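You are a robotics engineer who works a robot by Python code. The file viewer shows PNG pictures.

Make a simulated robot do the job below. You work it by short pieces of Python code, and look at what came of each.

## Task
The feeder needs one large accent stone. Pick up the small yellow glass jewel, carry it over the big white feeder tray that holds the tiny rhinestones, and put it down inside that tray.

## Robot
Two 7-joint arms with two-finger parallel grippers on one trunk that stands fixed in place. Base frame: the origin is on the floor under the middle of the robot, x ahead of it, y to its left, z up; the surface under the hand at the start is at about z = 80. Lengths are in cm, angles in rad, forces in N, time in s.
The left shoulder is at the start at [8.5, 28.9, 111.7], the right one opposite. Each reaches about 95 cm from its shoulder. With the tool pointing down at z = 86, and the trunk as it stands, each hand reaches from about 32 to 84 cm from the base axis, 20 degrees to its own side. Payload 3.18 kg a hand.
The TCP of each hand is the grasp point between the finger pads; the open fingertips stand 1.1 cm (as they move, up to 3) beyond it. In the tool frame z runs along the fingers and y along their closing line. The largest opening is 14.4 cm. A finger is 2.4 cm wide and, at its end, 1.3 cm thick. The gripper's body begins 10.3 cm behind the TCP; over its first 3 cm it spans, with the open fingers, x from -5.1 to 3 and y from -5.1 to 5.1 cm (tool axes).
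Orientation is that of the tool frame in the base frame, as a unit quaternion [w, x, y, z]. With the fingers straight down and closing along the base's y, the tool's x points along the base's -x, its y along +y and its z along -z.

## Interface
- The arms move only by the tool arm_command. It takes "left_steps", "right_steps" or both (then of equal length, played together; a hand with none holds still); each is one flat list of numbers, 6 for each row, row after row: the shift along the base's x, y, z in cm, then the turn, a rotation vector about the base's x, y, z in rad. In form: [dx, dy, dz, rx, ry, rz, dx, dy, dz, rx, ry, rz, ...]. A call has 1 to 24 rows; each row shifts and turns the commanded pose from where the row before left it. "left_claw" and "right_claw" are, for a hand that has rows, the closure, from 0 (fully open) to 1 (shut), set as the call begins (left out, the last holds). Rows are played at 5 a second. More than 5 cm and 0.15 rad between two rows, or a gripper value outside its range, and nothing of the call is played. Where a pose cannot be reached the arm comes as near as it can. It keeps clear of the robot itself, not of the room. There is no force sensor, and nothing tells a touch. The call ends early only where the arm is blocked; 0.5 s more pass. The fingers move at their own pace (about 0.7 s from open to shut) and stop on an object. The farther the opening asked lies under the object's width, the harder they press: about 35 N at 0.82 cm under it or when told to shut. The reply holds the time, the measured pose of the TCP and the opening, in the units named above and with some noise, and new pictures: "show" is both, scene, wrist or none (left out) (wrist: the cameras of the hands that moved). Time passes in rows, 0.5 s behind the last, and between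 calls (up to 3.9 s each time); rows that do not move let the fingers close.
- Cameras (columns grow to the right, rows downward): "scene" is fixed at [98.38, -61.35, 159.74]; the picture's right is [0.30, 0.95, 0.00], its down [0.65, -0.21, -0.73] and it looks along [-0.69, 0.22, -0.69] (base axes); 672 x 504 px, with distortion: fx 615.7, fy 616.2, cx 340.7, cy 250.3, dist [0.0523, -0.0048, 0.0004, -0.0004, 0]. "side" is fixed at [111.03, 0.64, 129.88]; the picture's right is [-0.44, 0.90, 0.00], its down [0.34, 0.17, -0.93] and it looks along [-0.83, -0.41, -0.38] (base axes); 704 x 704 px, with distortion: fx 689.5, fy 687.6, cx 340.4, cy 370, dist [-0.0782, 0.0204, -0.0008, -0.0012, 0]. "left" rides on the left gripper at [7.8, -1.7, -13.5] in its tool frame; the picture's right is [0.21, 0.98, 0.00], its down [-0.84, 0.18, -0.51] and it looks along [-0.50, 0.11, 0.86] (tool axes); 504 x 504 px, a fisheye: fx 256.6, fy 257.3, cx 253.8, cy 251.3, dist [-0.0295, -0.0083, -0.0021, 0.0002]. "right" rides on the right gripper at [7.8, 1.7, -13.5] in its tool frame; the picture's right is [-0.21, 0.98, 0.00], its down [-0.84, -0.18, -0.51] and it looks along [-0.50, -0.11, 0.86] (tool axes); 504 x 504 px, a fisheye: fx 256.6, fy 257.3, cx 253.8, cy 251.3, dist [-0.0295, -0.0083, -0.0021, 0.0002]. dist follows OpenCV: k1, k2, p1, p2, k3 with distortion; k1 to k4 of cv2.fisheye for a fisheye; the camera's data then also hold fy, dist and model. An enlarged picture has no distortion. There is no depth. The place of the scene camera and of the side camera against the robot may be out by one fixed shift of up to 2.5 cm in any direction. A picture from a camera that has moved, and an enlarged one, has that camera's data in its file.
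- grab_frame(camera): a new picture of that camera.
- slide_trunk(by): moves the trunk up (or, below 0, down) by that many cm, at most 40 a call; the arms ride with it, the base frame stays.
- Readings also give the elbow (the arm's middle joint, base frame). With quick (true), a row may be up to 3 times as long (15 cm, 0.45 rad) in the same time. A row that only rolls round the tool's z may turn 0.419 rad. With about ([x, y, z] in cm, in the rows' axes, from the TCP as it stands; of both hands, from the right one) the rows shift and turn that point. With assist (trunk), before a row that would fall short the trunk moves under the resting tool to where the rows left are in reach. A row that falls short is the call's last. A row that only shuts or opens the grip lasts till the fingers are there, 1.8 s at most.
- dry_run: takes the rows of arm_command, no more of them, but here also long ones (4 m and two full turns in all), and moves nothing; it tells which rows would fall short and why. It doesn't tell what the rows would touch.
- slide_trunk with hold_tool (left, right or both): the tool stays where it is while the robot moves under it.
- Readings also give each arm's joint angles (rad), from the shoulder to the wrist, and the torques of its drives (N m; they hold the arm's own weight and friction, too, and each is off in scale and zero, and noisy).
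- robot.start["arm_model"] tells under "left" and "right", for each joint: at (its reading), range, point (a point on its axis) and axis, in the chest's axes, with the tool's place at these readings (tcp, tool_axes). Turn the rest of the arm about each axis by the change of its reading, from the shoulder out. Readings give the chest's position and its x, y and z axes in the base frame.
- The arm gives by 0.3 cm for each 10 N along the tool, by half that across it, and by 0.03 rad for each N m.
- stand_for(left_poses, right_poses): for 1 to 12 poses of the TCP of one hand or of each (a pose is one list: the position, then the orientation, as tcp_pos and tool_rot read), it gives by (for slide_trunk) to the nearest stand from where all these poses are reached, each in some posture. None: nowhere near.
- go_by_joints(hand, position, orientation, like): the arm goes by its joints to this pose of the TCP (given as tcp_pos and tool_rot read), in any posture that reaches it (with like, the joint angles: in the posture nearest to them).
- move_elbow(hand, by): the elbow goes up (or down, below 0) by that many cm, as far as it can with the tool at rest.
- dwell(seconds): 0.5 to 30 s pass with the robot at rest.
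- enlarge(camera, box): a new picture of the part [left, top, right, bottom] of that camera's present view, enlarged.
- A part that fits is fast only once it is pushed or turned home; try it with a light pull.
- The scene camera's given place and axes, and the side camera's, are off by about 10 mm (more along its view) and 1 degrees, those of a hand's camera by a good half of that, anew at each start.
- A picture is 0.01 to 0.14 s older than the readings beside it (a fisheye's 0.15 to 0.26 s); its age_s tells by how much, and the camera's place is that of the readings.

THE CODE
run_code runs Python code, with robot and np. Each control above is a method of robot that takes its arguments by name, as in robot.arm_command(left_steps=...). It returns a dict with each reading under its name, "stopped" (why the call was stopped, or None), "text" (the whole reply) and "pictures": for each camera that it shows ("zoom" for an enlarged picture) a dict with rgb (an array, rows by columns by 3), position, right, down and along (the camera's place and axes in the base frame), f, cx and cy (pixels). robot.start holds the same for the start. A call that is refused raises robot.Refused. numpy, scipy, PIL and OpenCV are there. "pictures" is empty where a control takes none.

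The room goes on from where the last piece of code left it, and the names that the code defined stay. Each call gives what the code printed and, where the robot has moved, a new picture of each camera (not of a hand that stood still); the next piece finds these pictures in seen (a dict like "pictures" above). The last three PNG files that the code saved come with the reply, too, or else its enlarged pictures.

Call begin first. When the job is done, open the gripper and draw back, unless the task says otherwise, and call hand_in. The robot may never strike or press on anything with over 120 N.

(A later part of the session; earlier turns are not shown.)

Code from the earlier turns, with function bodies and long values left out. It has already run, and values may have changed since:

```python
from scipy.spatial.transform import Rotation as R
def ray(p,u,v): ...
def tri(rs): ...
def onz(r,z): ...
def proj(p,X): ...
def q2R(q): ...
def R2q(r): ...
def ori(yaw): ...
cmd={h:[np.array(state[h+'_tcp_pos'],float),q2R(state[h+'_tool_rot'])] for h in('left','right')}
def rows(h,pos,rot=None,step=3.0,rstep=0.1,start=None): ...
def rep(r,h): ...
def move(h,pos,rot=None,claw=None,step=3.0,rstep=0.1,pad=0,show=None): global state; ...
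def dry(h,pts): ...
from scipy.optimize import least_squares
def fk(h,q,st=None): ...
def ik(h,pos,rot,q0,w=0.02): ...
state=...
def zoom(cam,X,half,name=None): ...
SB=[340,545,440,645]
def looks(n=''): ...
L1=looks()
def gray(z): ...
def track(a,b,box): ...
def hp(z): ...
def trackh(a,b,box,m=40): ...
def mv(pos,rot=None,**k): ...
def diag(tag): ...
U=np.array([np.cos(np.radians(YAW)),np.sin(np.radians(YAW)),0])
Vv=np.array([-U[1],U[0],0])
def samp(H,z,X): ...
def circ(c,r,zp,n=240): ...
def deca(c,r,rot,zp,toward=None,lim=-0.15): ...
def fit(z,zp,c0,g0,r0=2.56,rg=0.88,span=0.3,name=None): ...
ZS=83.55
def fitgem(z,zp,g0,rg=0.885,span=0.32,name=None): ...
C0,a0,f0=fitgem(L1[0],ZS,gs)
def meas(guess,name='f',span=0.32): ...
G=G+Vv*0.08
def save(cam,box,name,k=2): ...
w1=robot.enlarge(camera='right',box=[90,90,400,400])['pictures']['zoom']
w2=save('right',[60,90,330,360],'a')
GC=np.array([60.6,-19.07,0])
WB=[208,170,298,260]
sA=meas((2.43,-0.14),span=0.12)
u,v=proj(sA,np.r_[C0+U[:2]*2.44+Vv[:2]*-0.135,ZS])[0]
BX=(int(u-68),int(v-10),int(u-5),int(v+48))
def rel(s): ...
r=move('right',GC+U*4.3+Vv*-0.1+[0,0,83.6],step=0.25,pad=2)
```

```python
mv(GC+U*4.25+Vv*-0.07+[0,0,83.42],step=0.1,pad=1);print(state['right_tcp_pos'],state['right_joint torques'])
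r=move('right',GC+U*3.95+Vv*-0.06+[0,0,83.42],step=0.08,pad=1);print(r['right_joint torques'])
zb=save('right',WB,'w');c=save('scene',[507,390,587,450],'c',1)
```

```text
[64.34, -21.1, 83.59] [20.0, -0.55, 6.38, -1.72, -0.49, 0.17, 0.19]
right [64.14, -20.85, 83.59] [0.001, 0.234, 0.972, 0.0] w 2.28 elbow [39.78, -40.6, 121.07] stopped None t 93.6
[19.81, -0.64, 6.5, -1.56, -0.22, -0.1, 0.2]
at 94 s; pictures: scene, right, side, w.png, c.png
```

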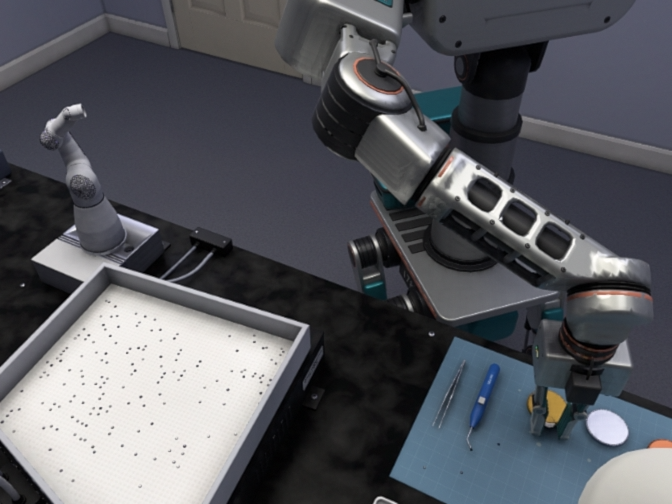

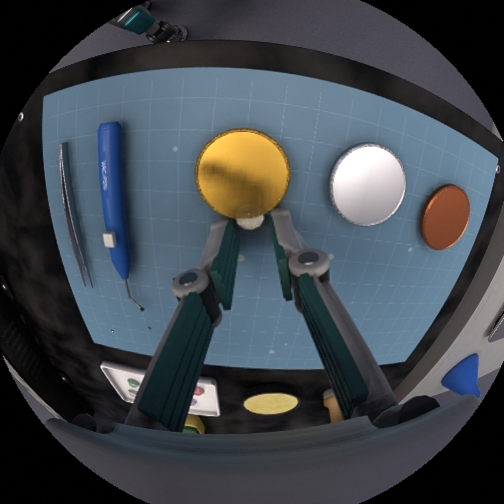

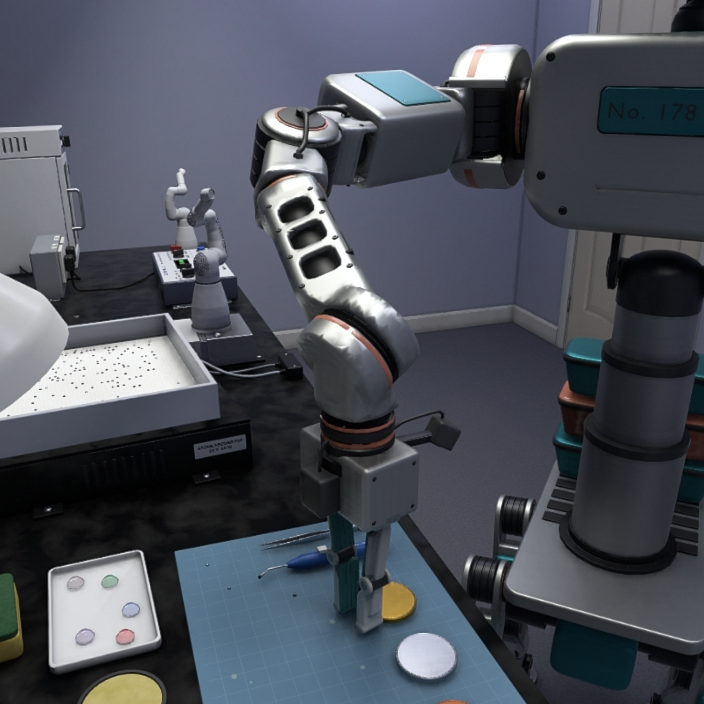

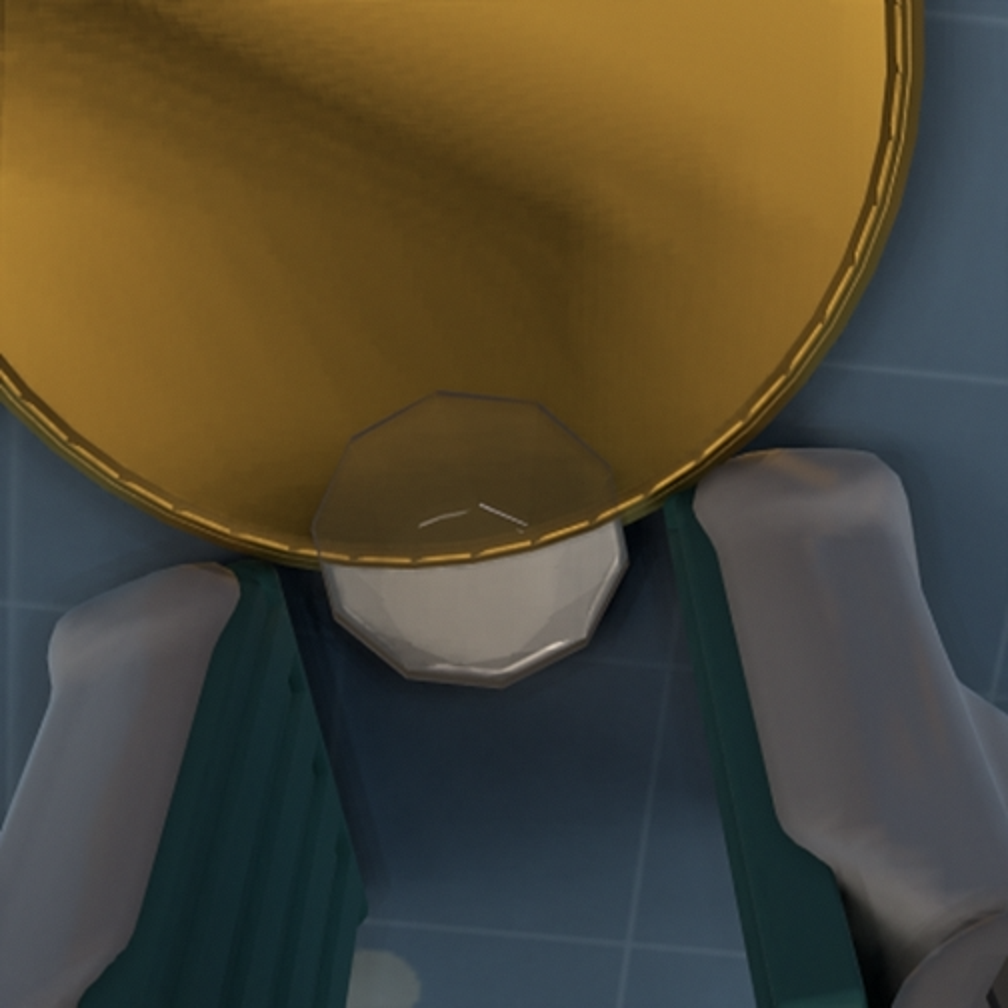

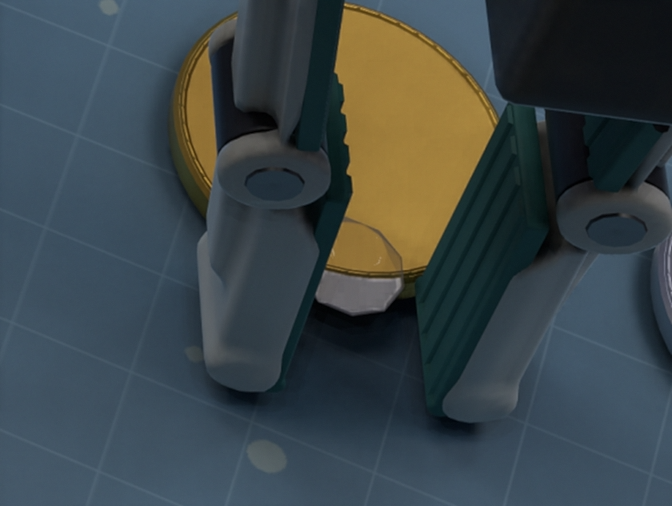

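```python
r=move('right',cmd['right'][0],claw=1-1.9/14.4,pad=1)
r=move('right',cmd['right'][0],claw=1-1.45/14.4,pad=3);print(r['right_joint torques'])
zb=save('right',WB,'w');c=save('scene',[507,390,587,450],'c',1)
```

```text
right [64.14, -20.85, 83.59] [0.001, 0.234, 0.972, 0.0] w 1.89 elbow [39.63, -40.51, 121.03] stopped None t 94.8
right [64.15, -20.85, 83.59] [0.001, 0.234, 0.972, 0.0] w 1.71 elbow [39.63, -40.51, 121.03] stopped None t 96.0
[19.45, -1.01, 6.5, -1.85, -0.32, 0.03, 0.17]
at 96 s; pictures: scene, right, side, w.png, c.png
```

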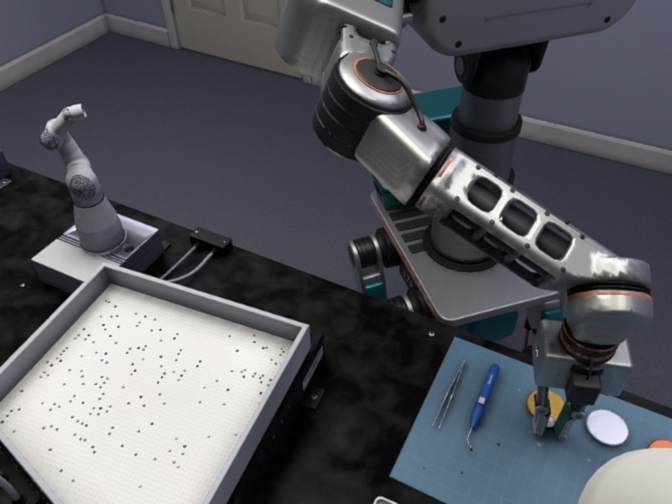

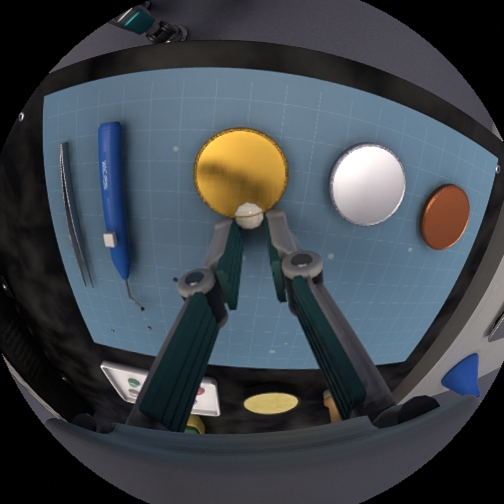

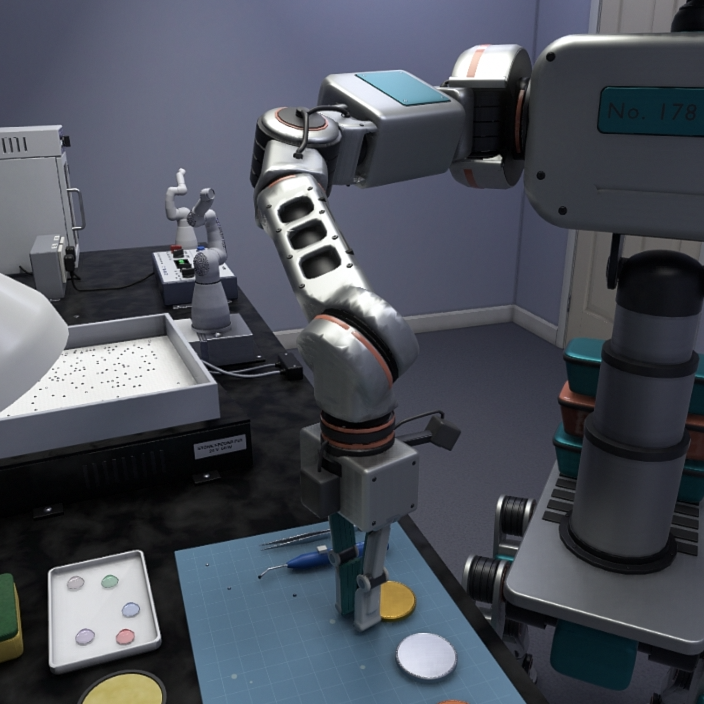

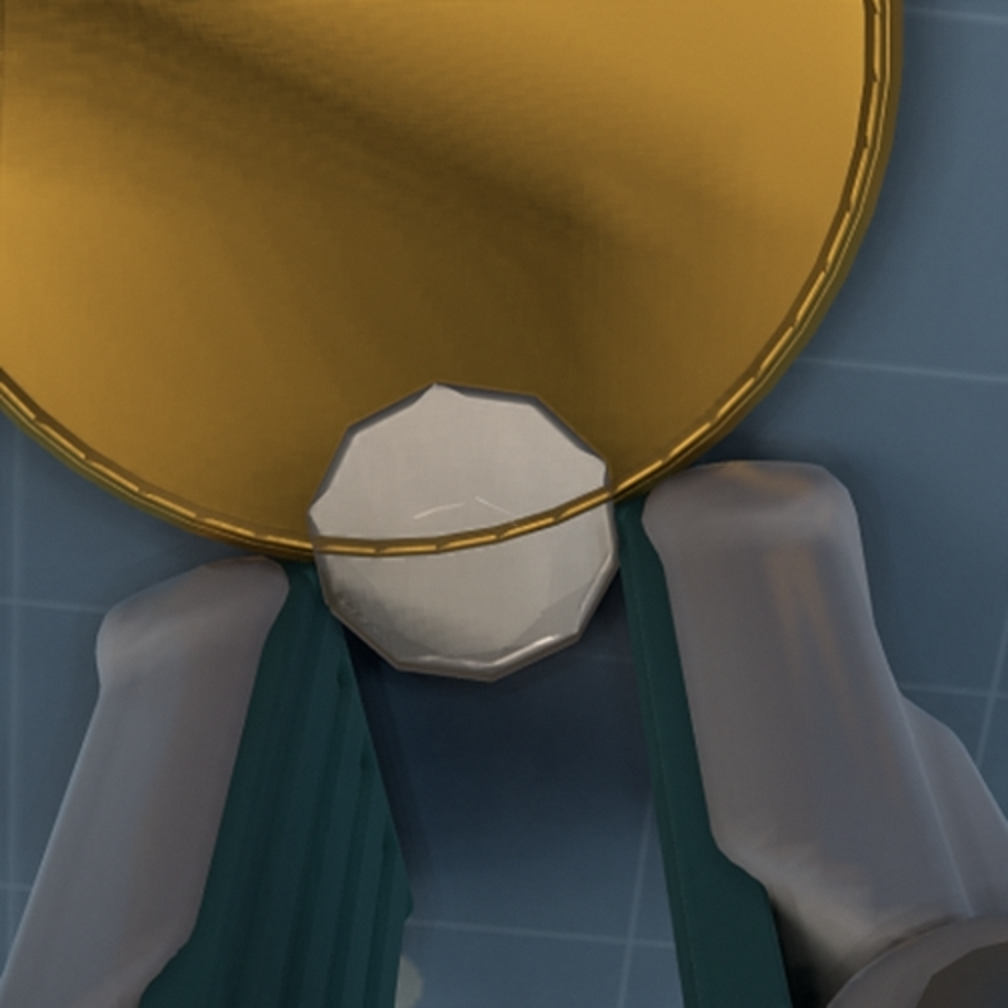

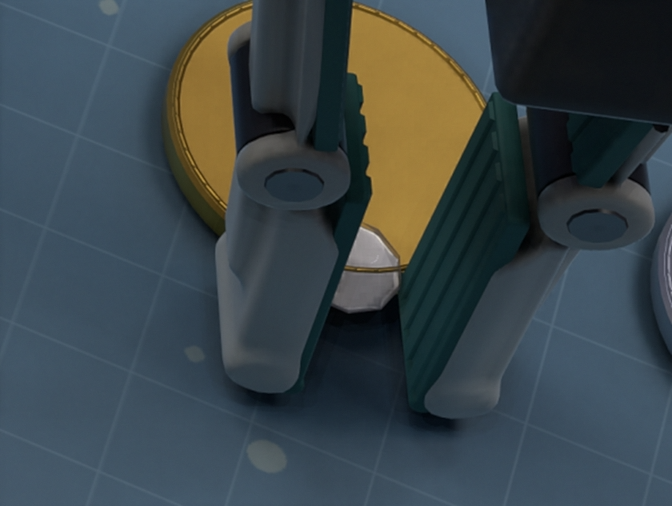

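```python
zg=zb
r=move('right',GC+U*3.98+Vv*-0.06+[0,0,84.3],step=0.15,pad=2);print(r['right_joint torques'])
zb1=save('right',WB,'w0',1)
r=robot.dwell(seconds=3);state=r;print(r['right_grip_width'])
zb=save('right',WB,'w');c=save('scene',[507,390,587,450],'c',1)
print(trackh(zg,zb1,(160,195,305,345),30),trackh(zb1,zb,(160,195,305,345),30))
```

```text
right [63.96, -20.96, 84.48] [0.001, 0.233, 0.972, 0.0] w 1.71 elbow [39.41, -41.11, 121.88] stopped None t 97.7
[19.9, -0.75, 6.65, -2.22, -0.23, 0.02, 0.16]
1.71
(-0.0, -0.1, 0.67) (-0.0, 0.0, 1.0)
at 101 s; pictures: scene, right, side, w0.png, w.png, c.png
```

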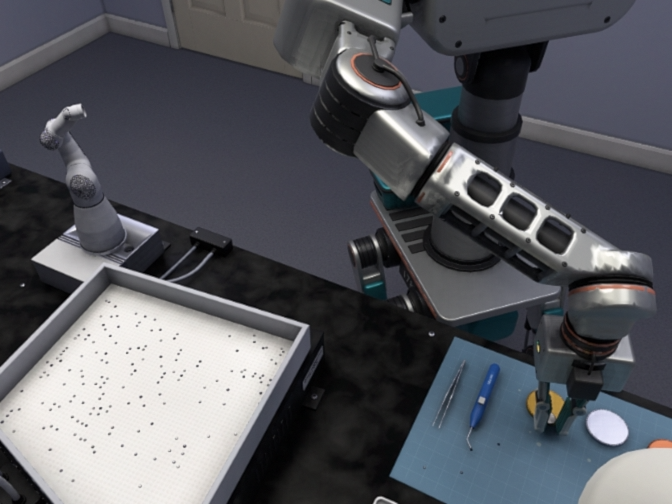

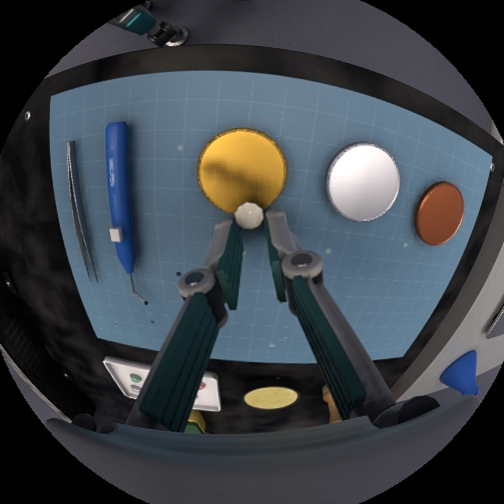

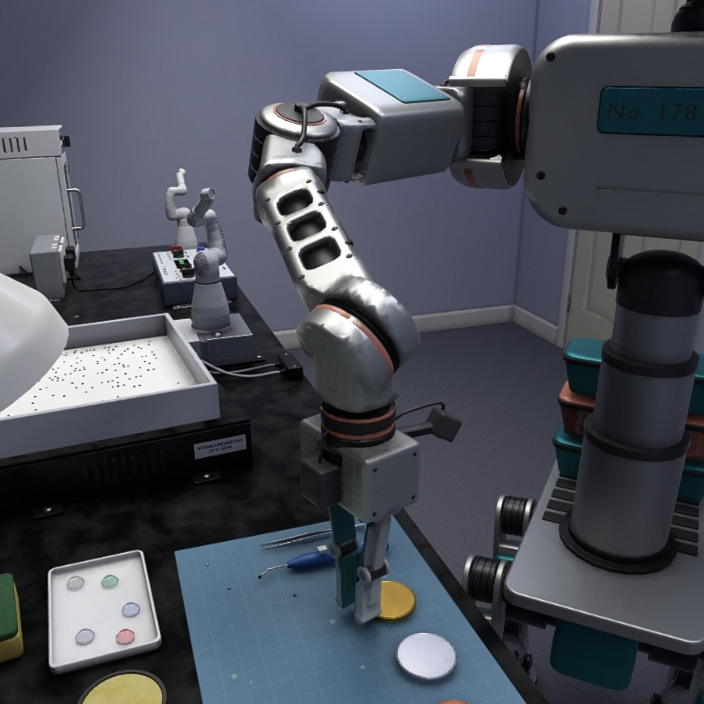

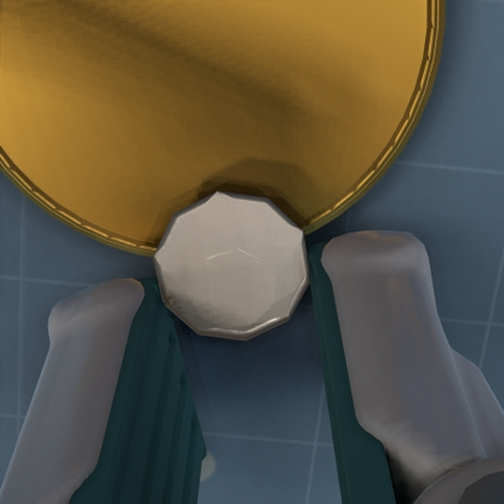

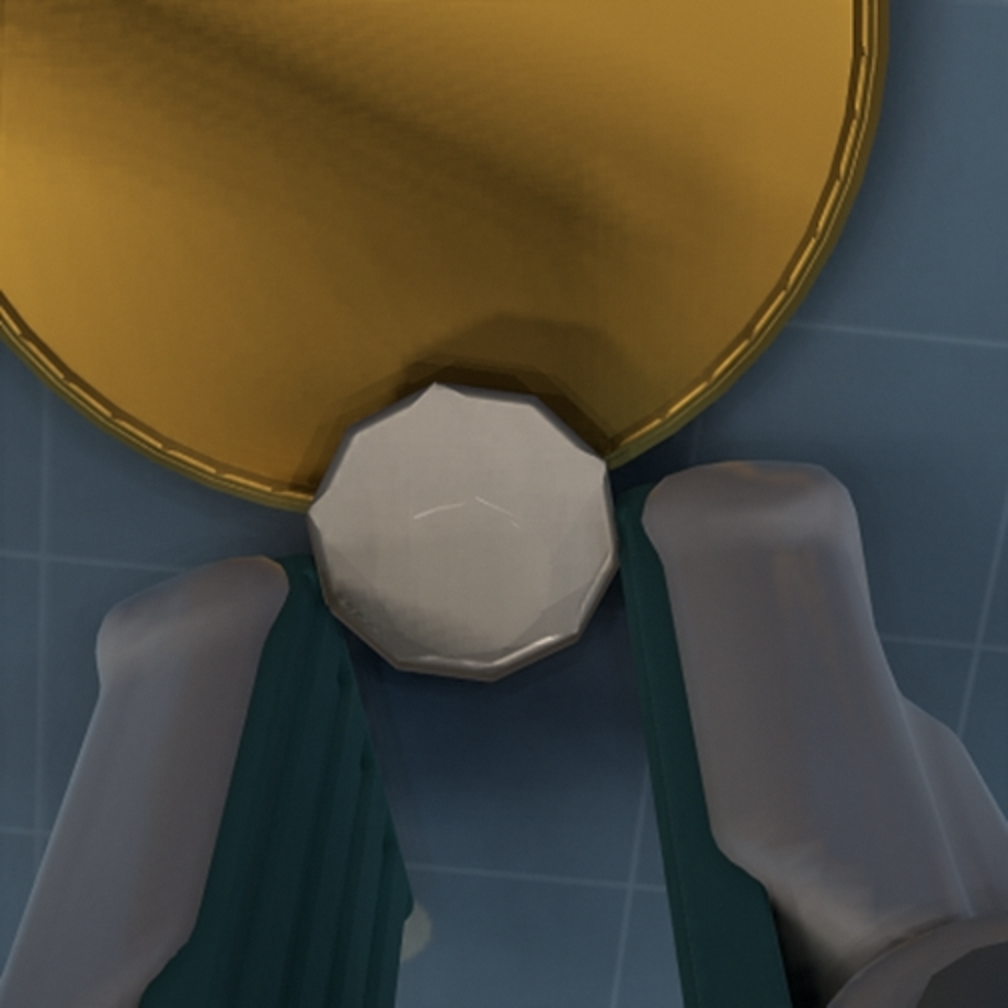

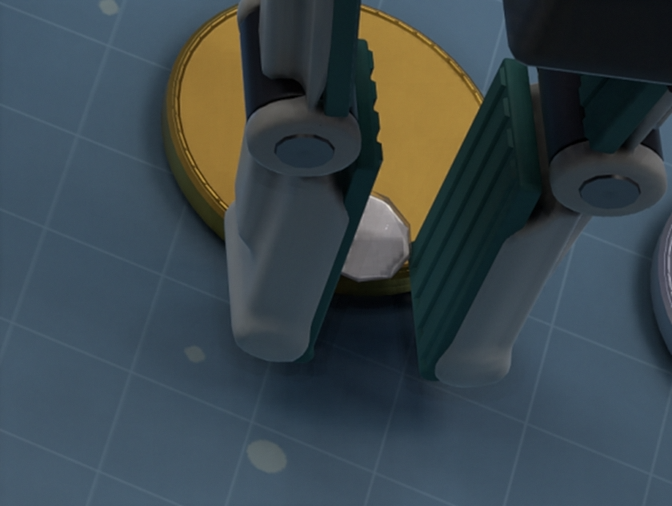

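```python
zh=zb
def held():
    z=robot.enlarge(camera='right',box=WB)['pictures']['zoom'];t=trackh(zh,z,(160,195,305,345),30)
    print('held',t,state['right_grip_width']);return state['right_grip_width']>1.6
PL=np.array([53.1,-68.2,0])
dry('right',[([63.5,-22,88],None),([58,-40,99.5],None),(PL+[0,0,99.5],None),(PL+[0,0,91.5],None)])
for p,st in (([63.5,-22,88],0.6),([58,-40,99.5],1.2),(PL+[0,0,99.5],1.3)):
    r=move('right',p,step=st,pad=1)
    if r['stopped'] or not held(): break
wA=save('right',[170,120,340,290],'w')
```

```text
every row is in reach
right [63.53, -22.02, 88.09] [0.002, 0.236, 0.972, 0.002] w 1.45 elbow [38.76, -42.58, 124.16] stopped None t 102.6
held (-4.2, 29.0, 0.09) 1.45
at 103 s; pictures: scene, right, side, w.png
```

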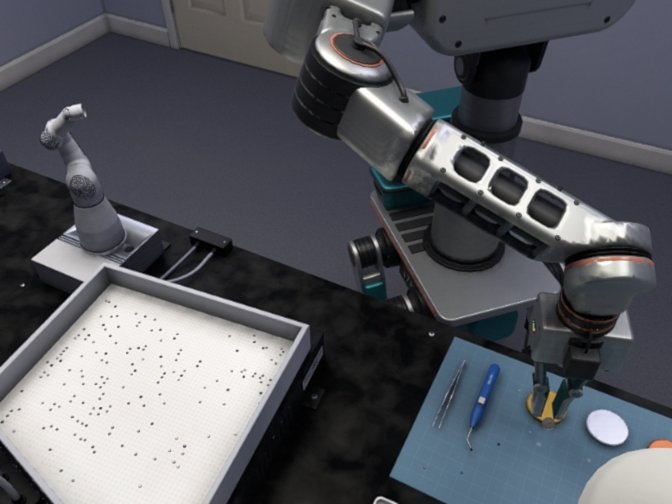

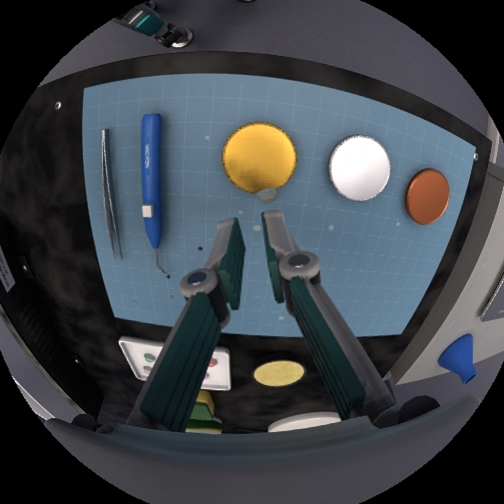

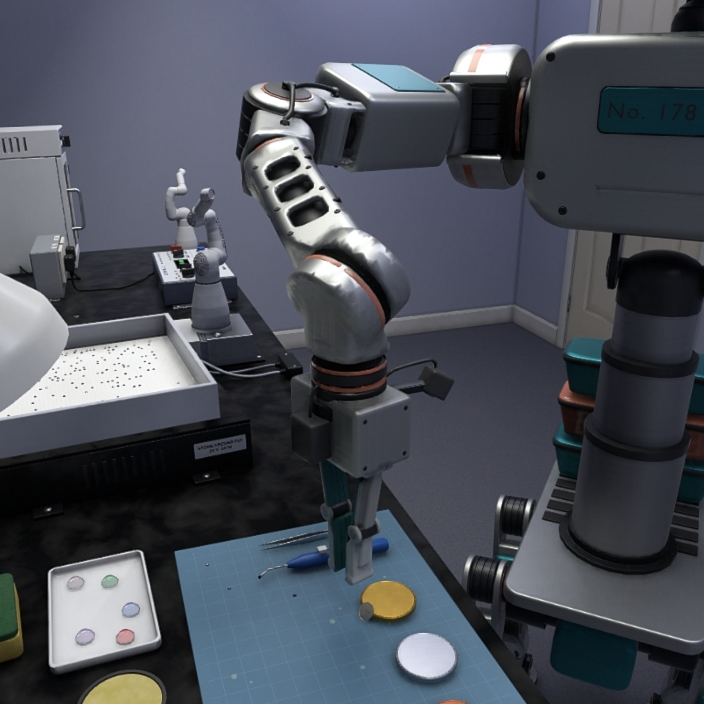

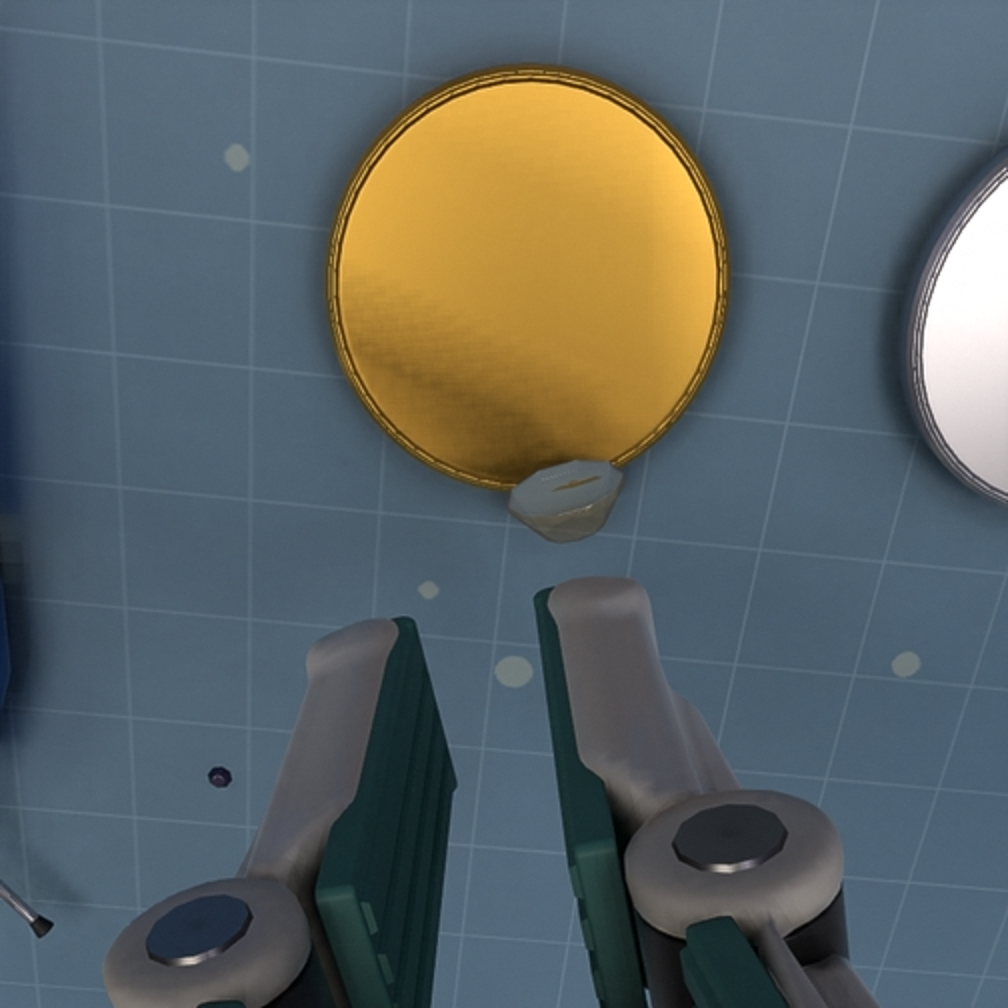

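```python
wB=save('right',[240,167,292,219],'w')
sB=save('side',[342,587,392,637],'s',1);cB=save('scene',[520,400,576,442],'c',1)
```

```text
at 103 s; pictures: w.png, s.png, c.png
```

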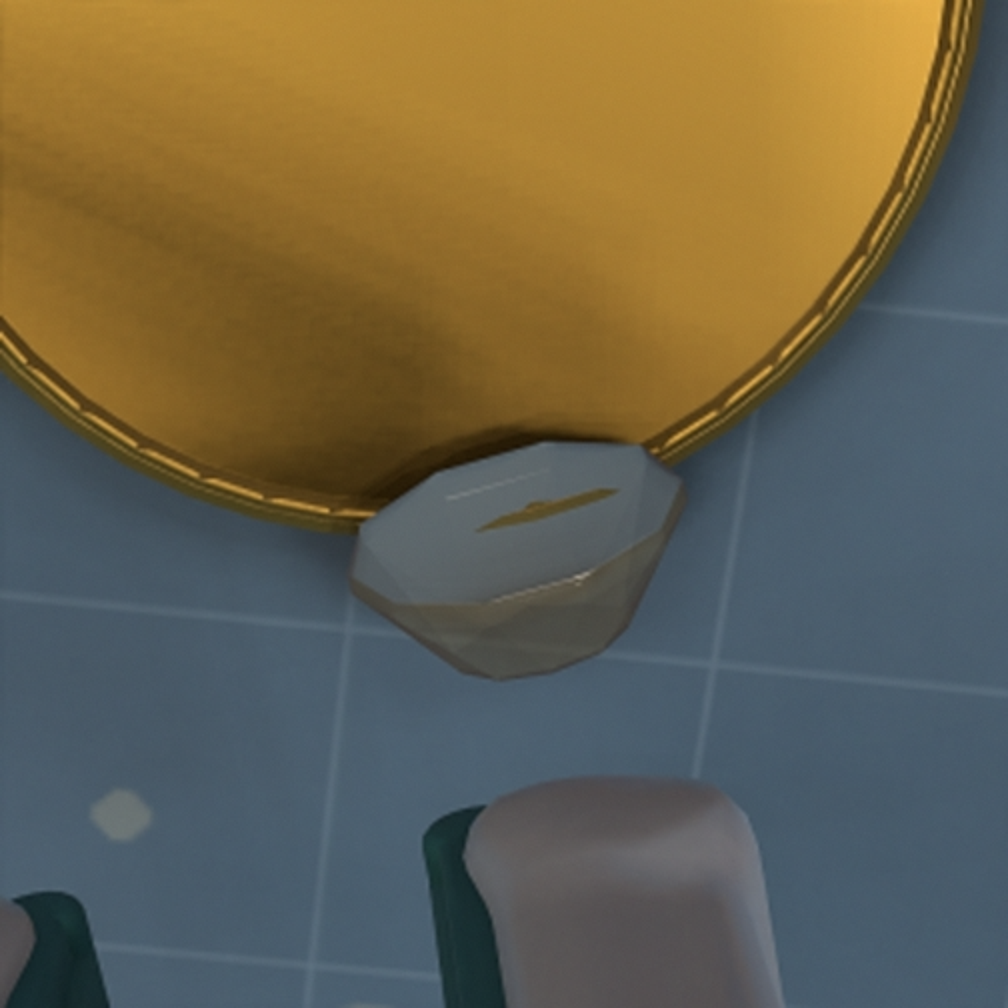

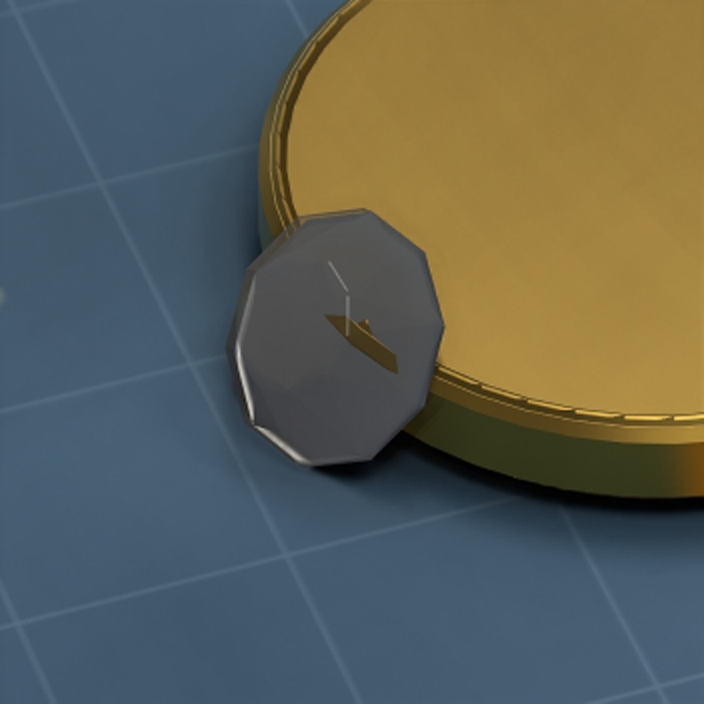

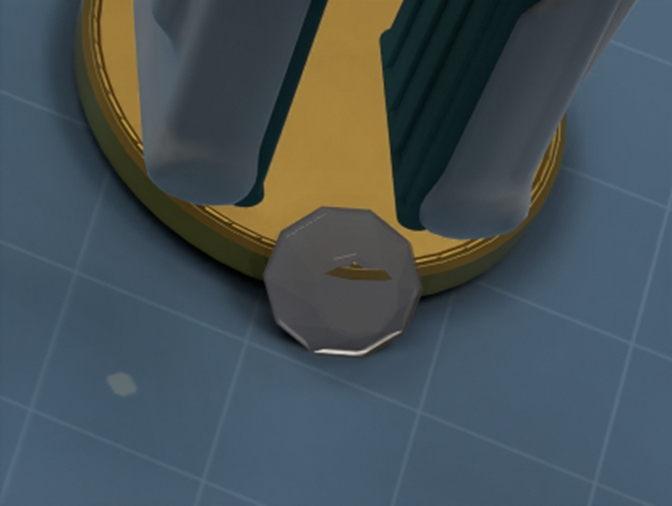

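```python
obs={'s':(sB,np.array([(365,208),(427,253),(445,327),(427,406),(371,461),(304,464),(250,424),(230,349),(249,269),(303,216)],float)),
'c':(cB,np.array([(323,206),(369,209),(407,239),(422,285),(404,329),(361,356),(315,354),(278,325),(263,278),(282,233)],float)),
'w':(wB,np.array([(542,442),(642,445),(686,488),(668,525),(590,573),(490,602),(400,605),(352,580),(360,525),(432,474)],float)/2-0.25)}
def gempts(c,az,lean,spin,r=0.885,h=0.05):
    a=np.radians(spin+36*np.arange(10));P=np.c_[r*np.cos(a),r*np.sin(a),np.full(10,h)]
    return R.from_euler('ZY',[az,lean],degrees=True).apply(P)+c
cen={'s':np.array([63.3,-20.1,83.6]),'c':np.array([63.3,-20.1,83.6]),'w':np.array([63,-20.2,81.6])}
def res(x):
    out=[]
    for i,(k,(z,uv)) in enumerate(obs.items()):
        p=proj(z,gempts(cen[k],*x[:3]));p=(p-p.mean(0))*x[3+i]+uv.mean(0)
        D=np.linalg.norm(p[:,None]-uv[None],axis=2);j=D.argmin(0);out.append(((p[j]-uv)/np.ptp(uv[:,0])*1.77).ravel())
    return np.concatenate(out)
b=min((least_squares(res,[-27,45,s,1,1,1]) for s in range(0,36,6)),key=lambda s:s.cost);print(b.x,np.sqrt((b.fun**2).mean()))
az,lean,spin=b.x[:3]
Xg,e=tri([ray(sB,*obs['s'][1].mean(0)),ray(cB,*obs['c'][1].mean(0))]);print('gem centre (fixed cams)',Xg,e,'disc top there',ZS)
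for z in(81.4,81.5,81.6,81.7): print(onz(ray(wB,*obs['w'][1].mean(0)),z))
cd=onz(ray(wA,529/2,281/2),81.5);print('disc wrist',cd)
print(gempts(np.zeros(3),0,lean,spin,h=0))
```

```text
[-22.073  47.376 -17.666   1.003   1.001   1.071] 0.016980617046182415
gem centre (fixed cams) [ 63.108 -20.245  83.41 ] [0.121, 0.121] disc top there 83.55
[ 63.039 -20.16   81.4  ]
[ 63.011 -20.145  81.5  ]
[ 62.982 -20.129  81.6  ]
[ 62.954 -20.113  81.7  ]
disc wrist [ 60.232 -18.664  81.5  ]
[[ 0.571 -0.269 -0.62 ]
 [ 0.569  0.278 -0.618]
 [ 0.349  0.719 -0.38 ]
 [-0.003  0.885  0.004]
 [-0.355  0.713  0.386]
 [-0.571  0.269  0.62 ]
 [-0.569 -0.278  0.618]
 [-0.349 -0.719  0.38 ]
 [ 0.003 -0.885 -0.004]
 [ 0.355 -0.713 -0.386]]
at 103 s; pictures: none, as the robot has not moved
```

```python
YAW=-23.0
U=np.array([np.cos(np.radians(YAW)),np.sin(np.radians(YAW)),0]);Vv=np.array([-U[1],U[0],0])
J=np.array([63.04,-20.2,0])
mv(J+U*1.7+[0,0,87.5],ori(YAW),step=0.8,claw=1-3.0/14.4,pad=2)
mv(J+U*1.7+[0,0,85.3],step=0.7,pad=1)
z=save('right',WB,'w0',1)
```

```text
at 105 s; pictures: scene, right, side, w0.png
```

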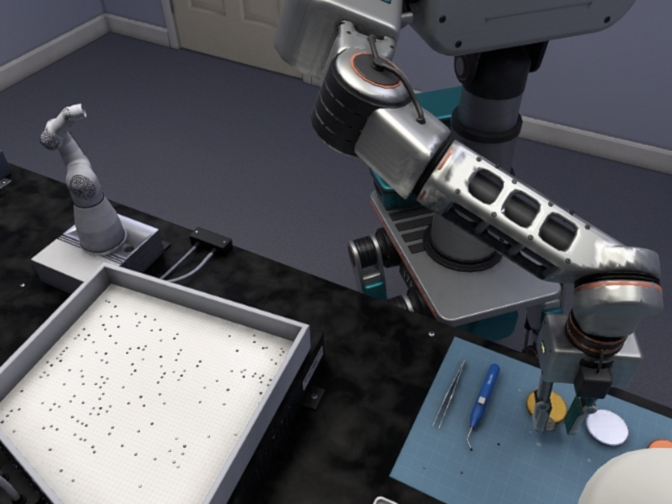

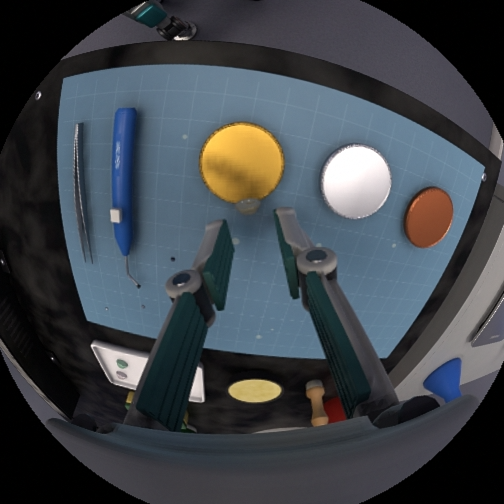

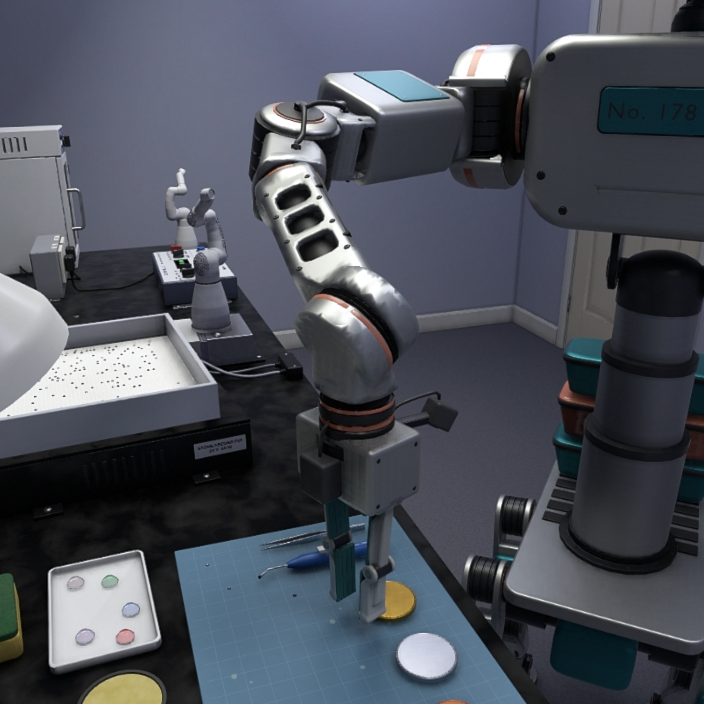

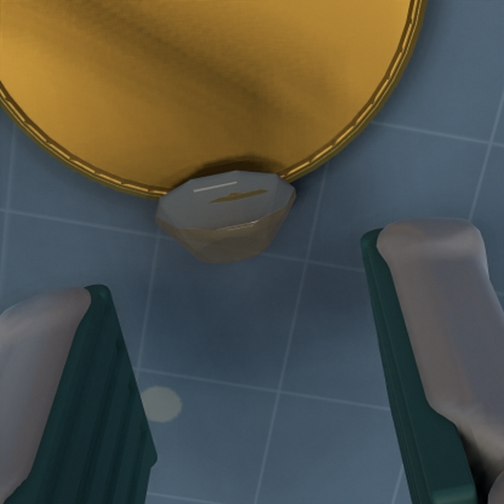

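```python
J=J+Vv*-0.08
mv(J+U*1.5+[0,0,83.6],step=0.35,pad=1);t0=state['right_joint torques'][0];print(state['right_tcp_pos'],t0)
for z in (83.4,83.25,83.1,82.95,82.8):
    mv(J+U*1.5+[0,0,z],pad=1);print(z,state['right_tcp_pos'],state['right_joint torques'])
    if state['right_joint torques'][0]<t0-1.2: break
zb=save('right',WB,'w')
```

```text
[64.35, -20.78, 83.66] 19.15
83.4 [64.18, -20.82, 83.44] [19.31, -1.24, 6.52, -1.83, -0.51, 0.16, 0.14]
83.25 [64.46, -20.89, 83.17] [19.39, -1.25, 6.74, -2.05, -0.26, 0.11, 0.13]
83.1 [64.35, -20.96, 83.08] [18.79, -1.41, 6.21, -2.1, -0.47, 0.18, 0.19]
82.95 [64.35, -20.95, 83.07] [17.69, -1.4, 5.92, -1.81, -0.4, 0.27, 0.12]
at 108 s; pictures: scene, right, side, w.png
```

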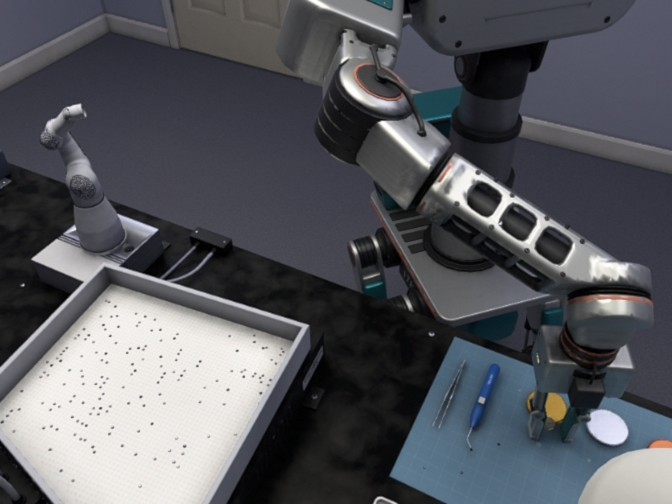

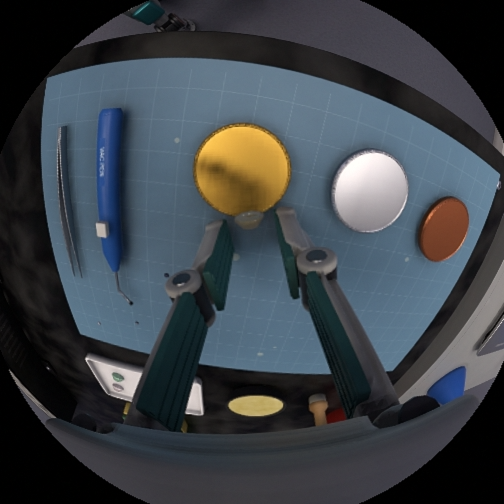

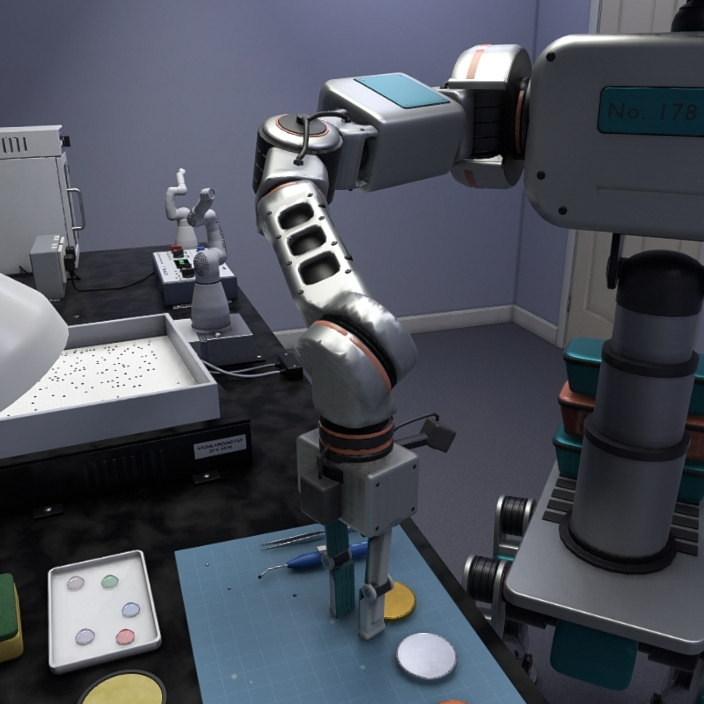

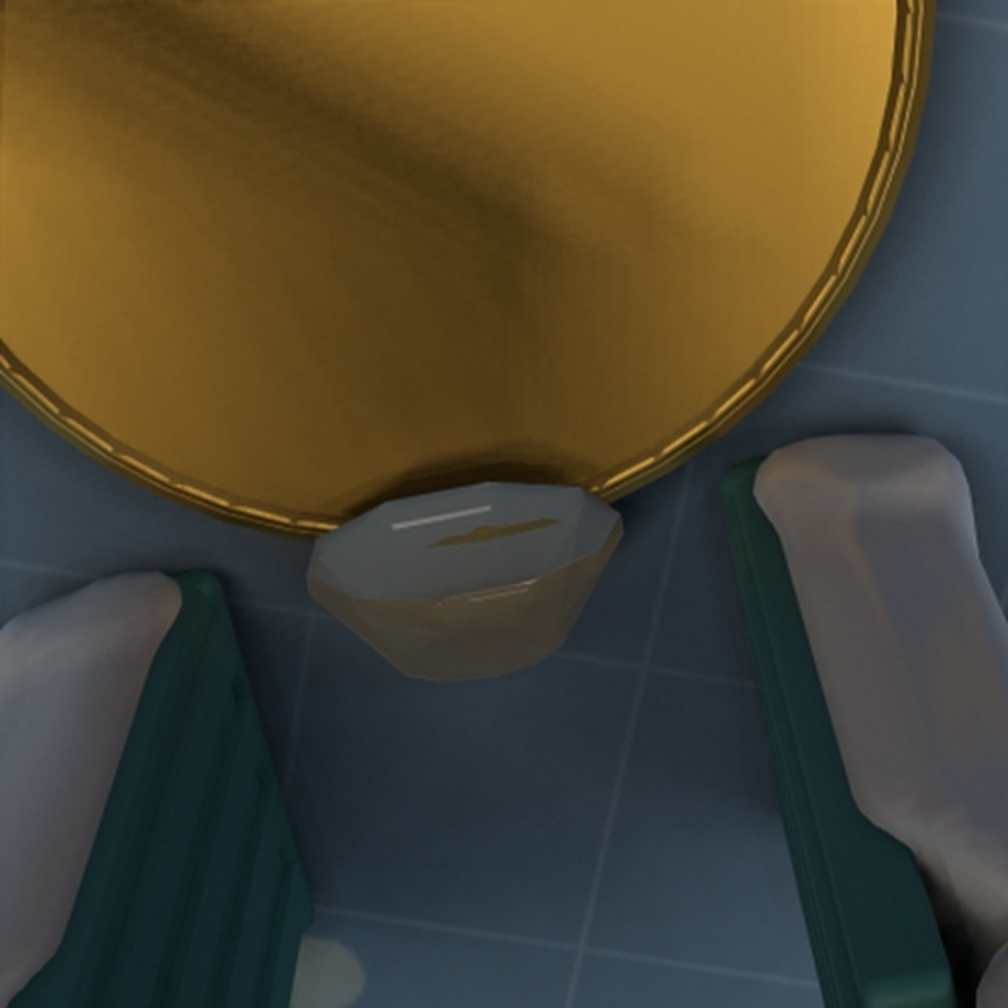

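```python
mv(J+U*1.5+[0,0,83.25],claw=1-2.55/14.4,pad=2)
mv(J+U*1.1+[0,0,83.25],step=0.08)
r=move('right',J+U*0.8+[0,0,83.25],step=0.05,pad=1);print(r['right_joint torques'])
zb=save('right',WB,'w');c=save('scene',[507,390,587,450],'c',1);s=save('side',SB,'s',1)
print(trackh(L1[0],s,(400,470,520,545),60))
```

```text
right [63.64, -20.56, 83.36] [0.0, 0.198, 0.98, 0.001] w 2.51 elbow [39.64, -40.41, 120.86] stopped None t 112.7
[19.69, -0.64, 6.27, -1.52, -0.38, 0.12, 0.2]
(9.0, -21.0, 0.91)
at 113 s; pictures: scene, right, side, w.png, c.png, s.png
```

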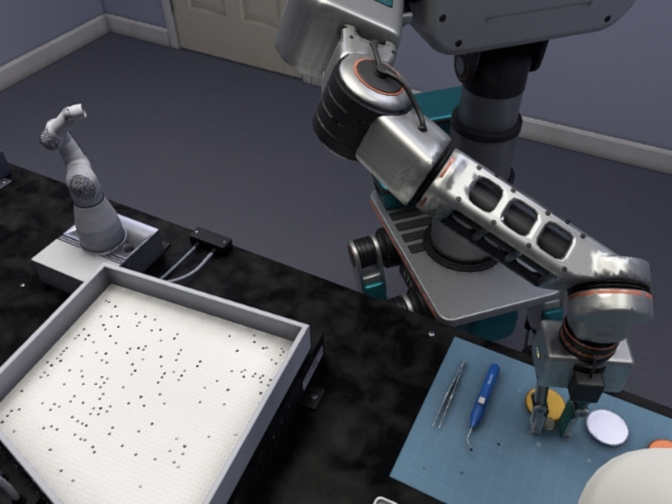

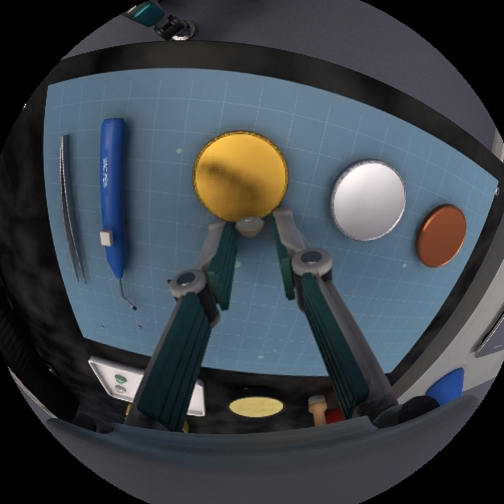

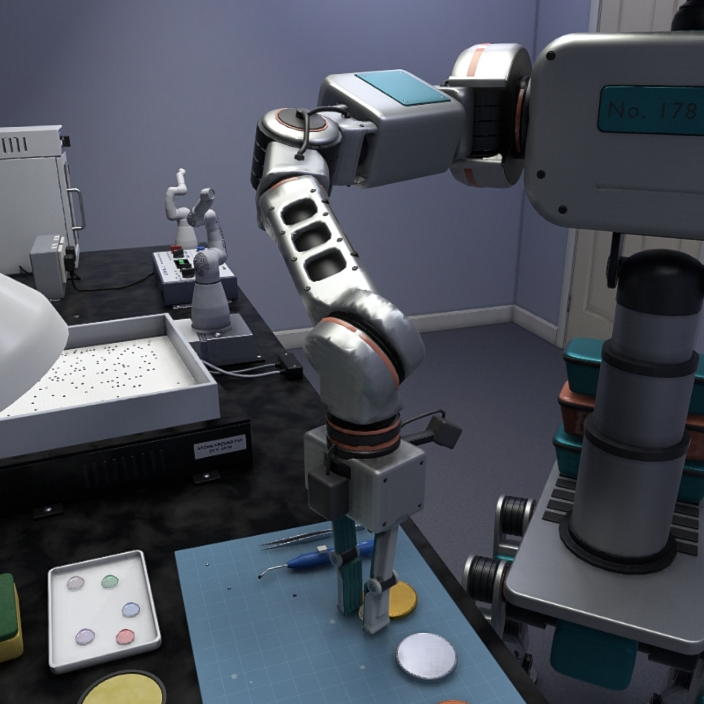

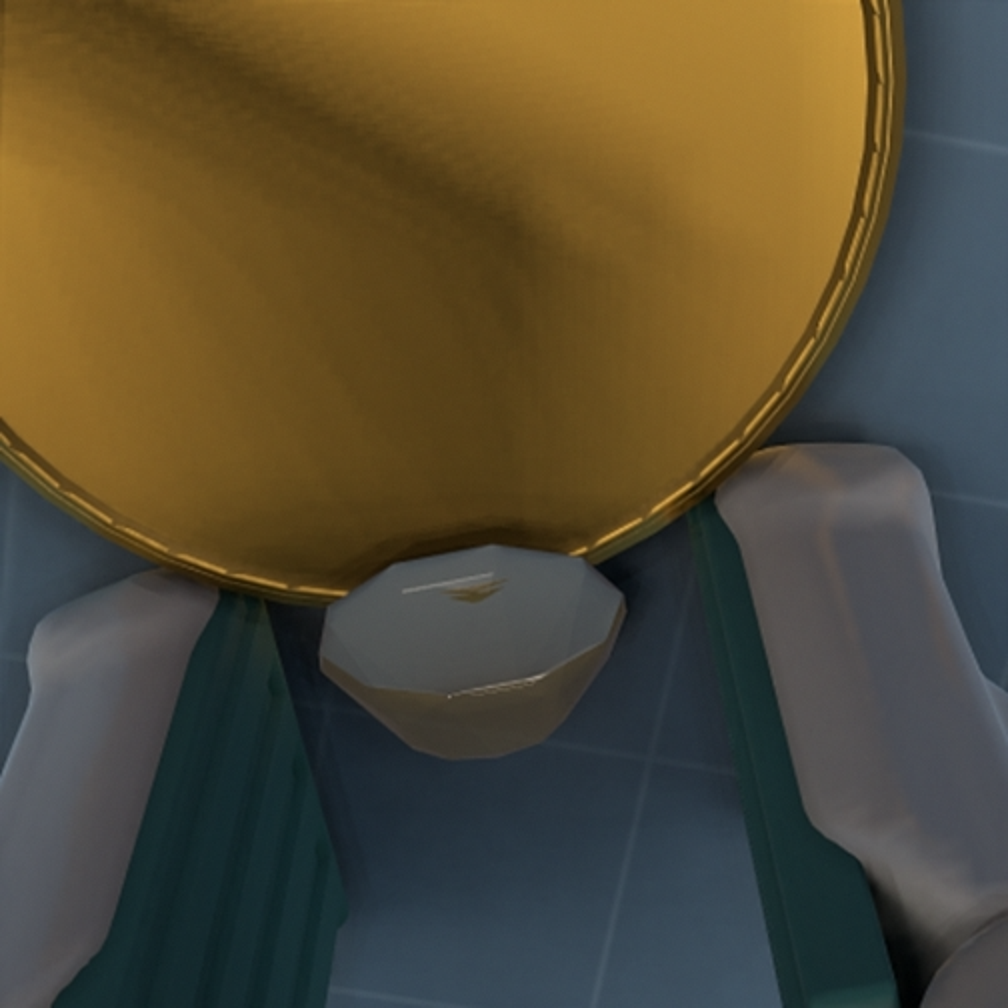

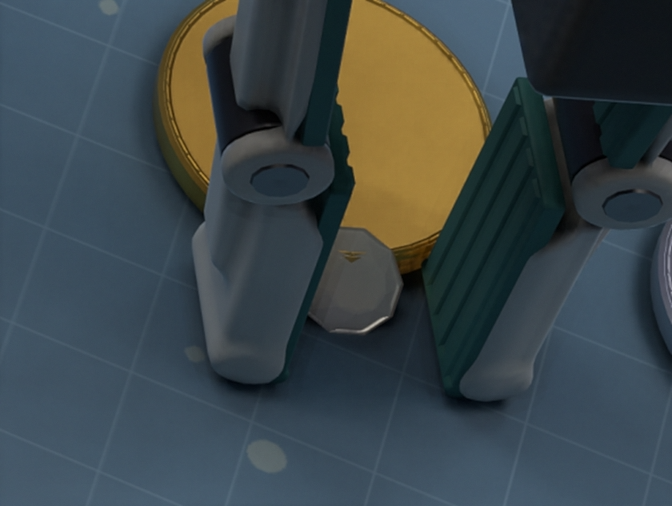

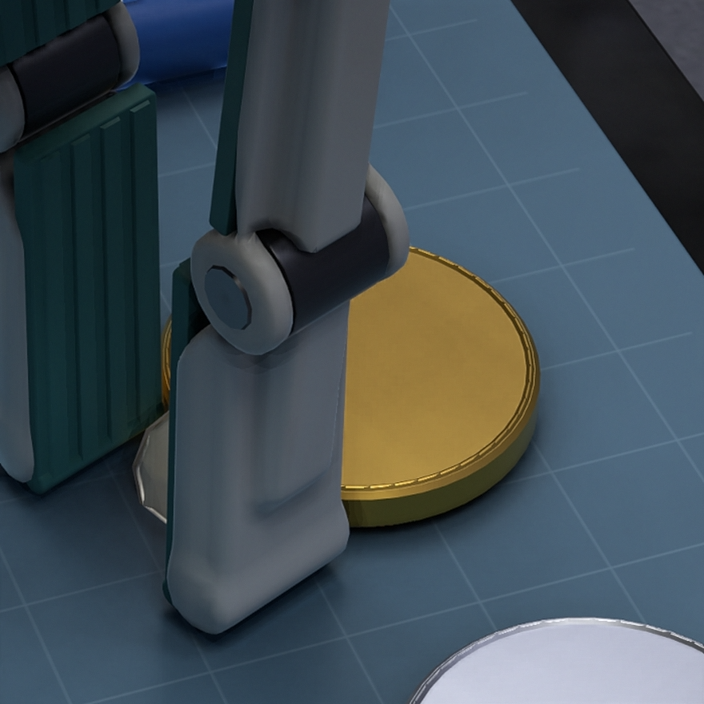

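```python
mv(J+U*0.72+[0,0,83.05],step=0.06,pad=1);print(state['right_tcp_pos'],state['right_joint torques'])
r=move('right',cmd['right'][0],claw=1-2.1/14.4,pad=2);print(r['right_joint torques'])
zb=save('right',WB,'w');c=save('scene',[507,390,587,450],'c',1)
```

```text
[63.58, -20.6, 83.08] [17.93, -1.26, 6.13, -2.06, -0.3, 0.09, 0.15]
right [63.57, -20.61, 83.04] [0.0, 0.198, 0.98, 0.0] w 1.98 elbow [39.26, -40.41, 121.09] stopped None t 114.8
[18.74, -0.71, 6.12, -1.51, -0.31, 0.19, 0.17]
at 115 s; pictures: scene, right, side, w.png, c.png
```

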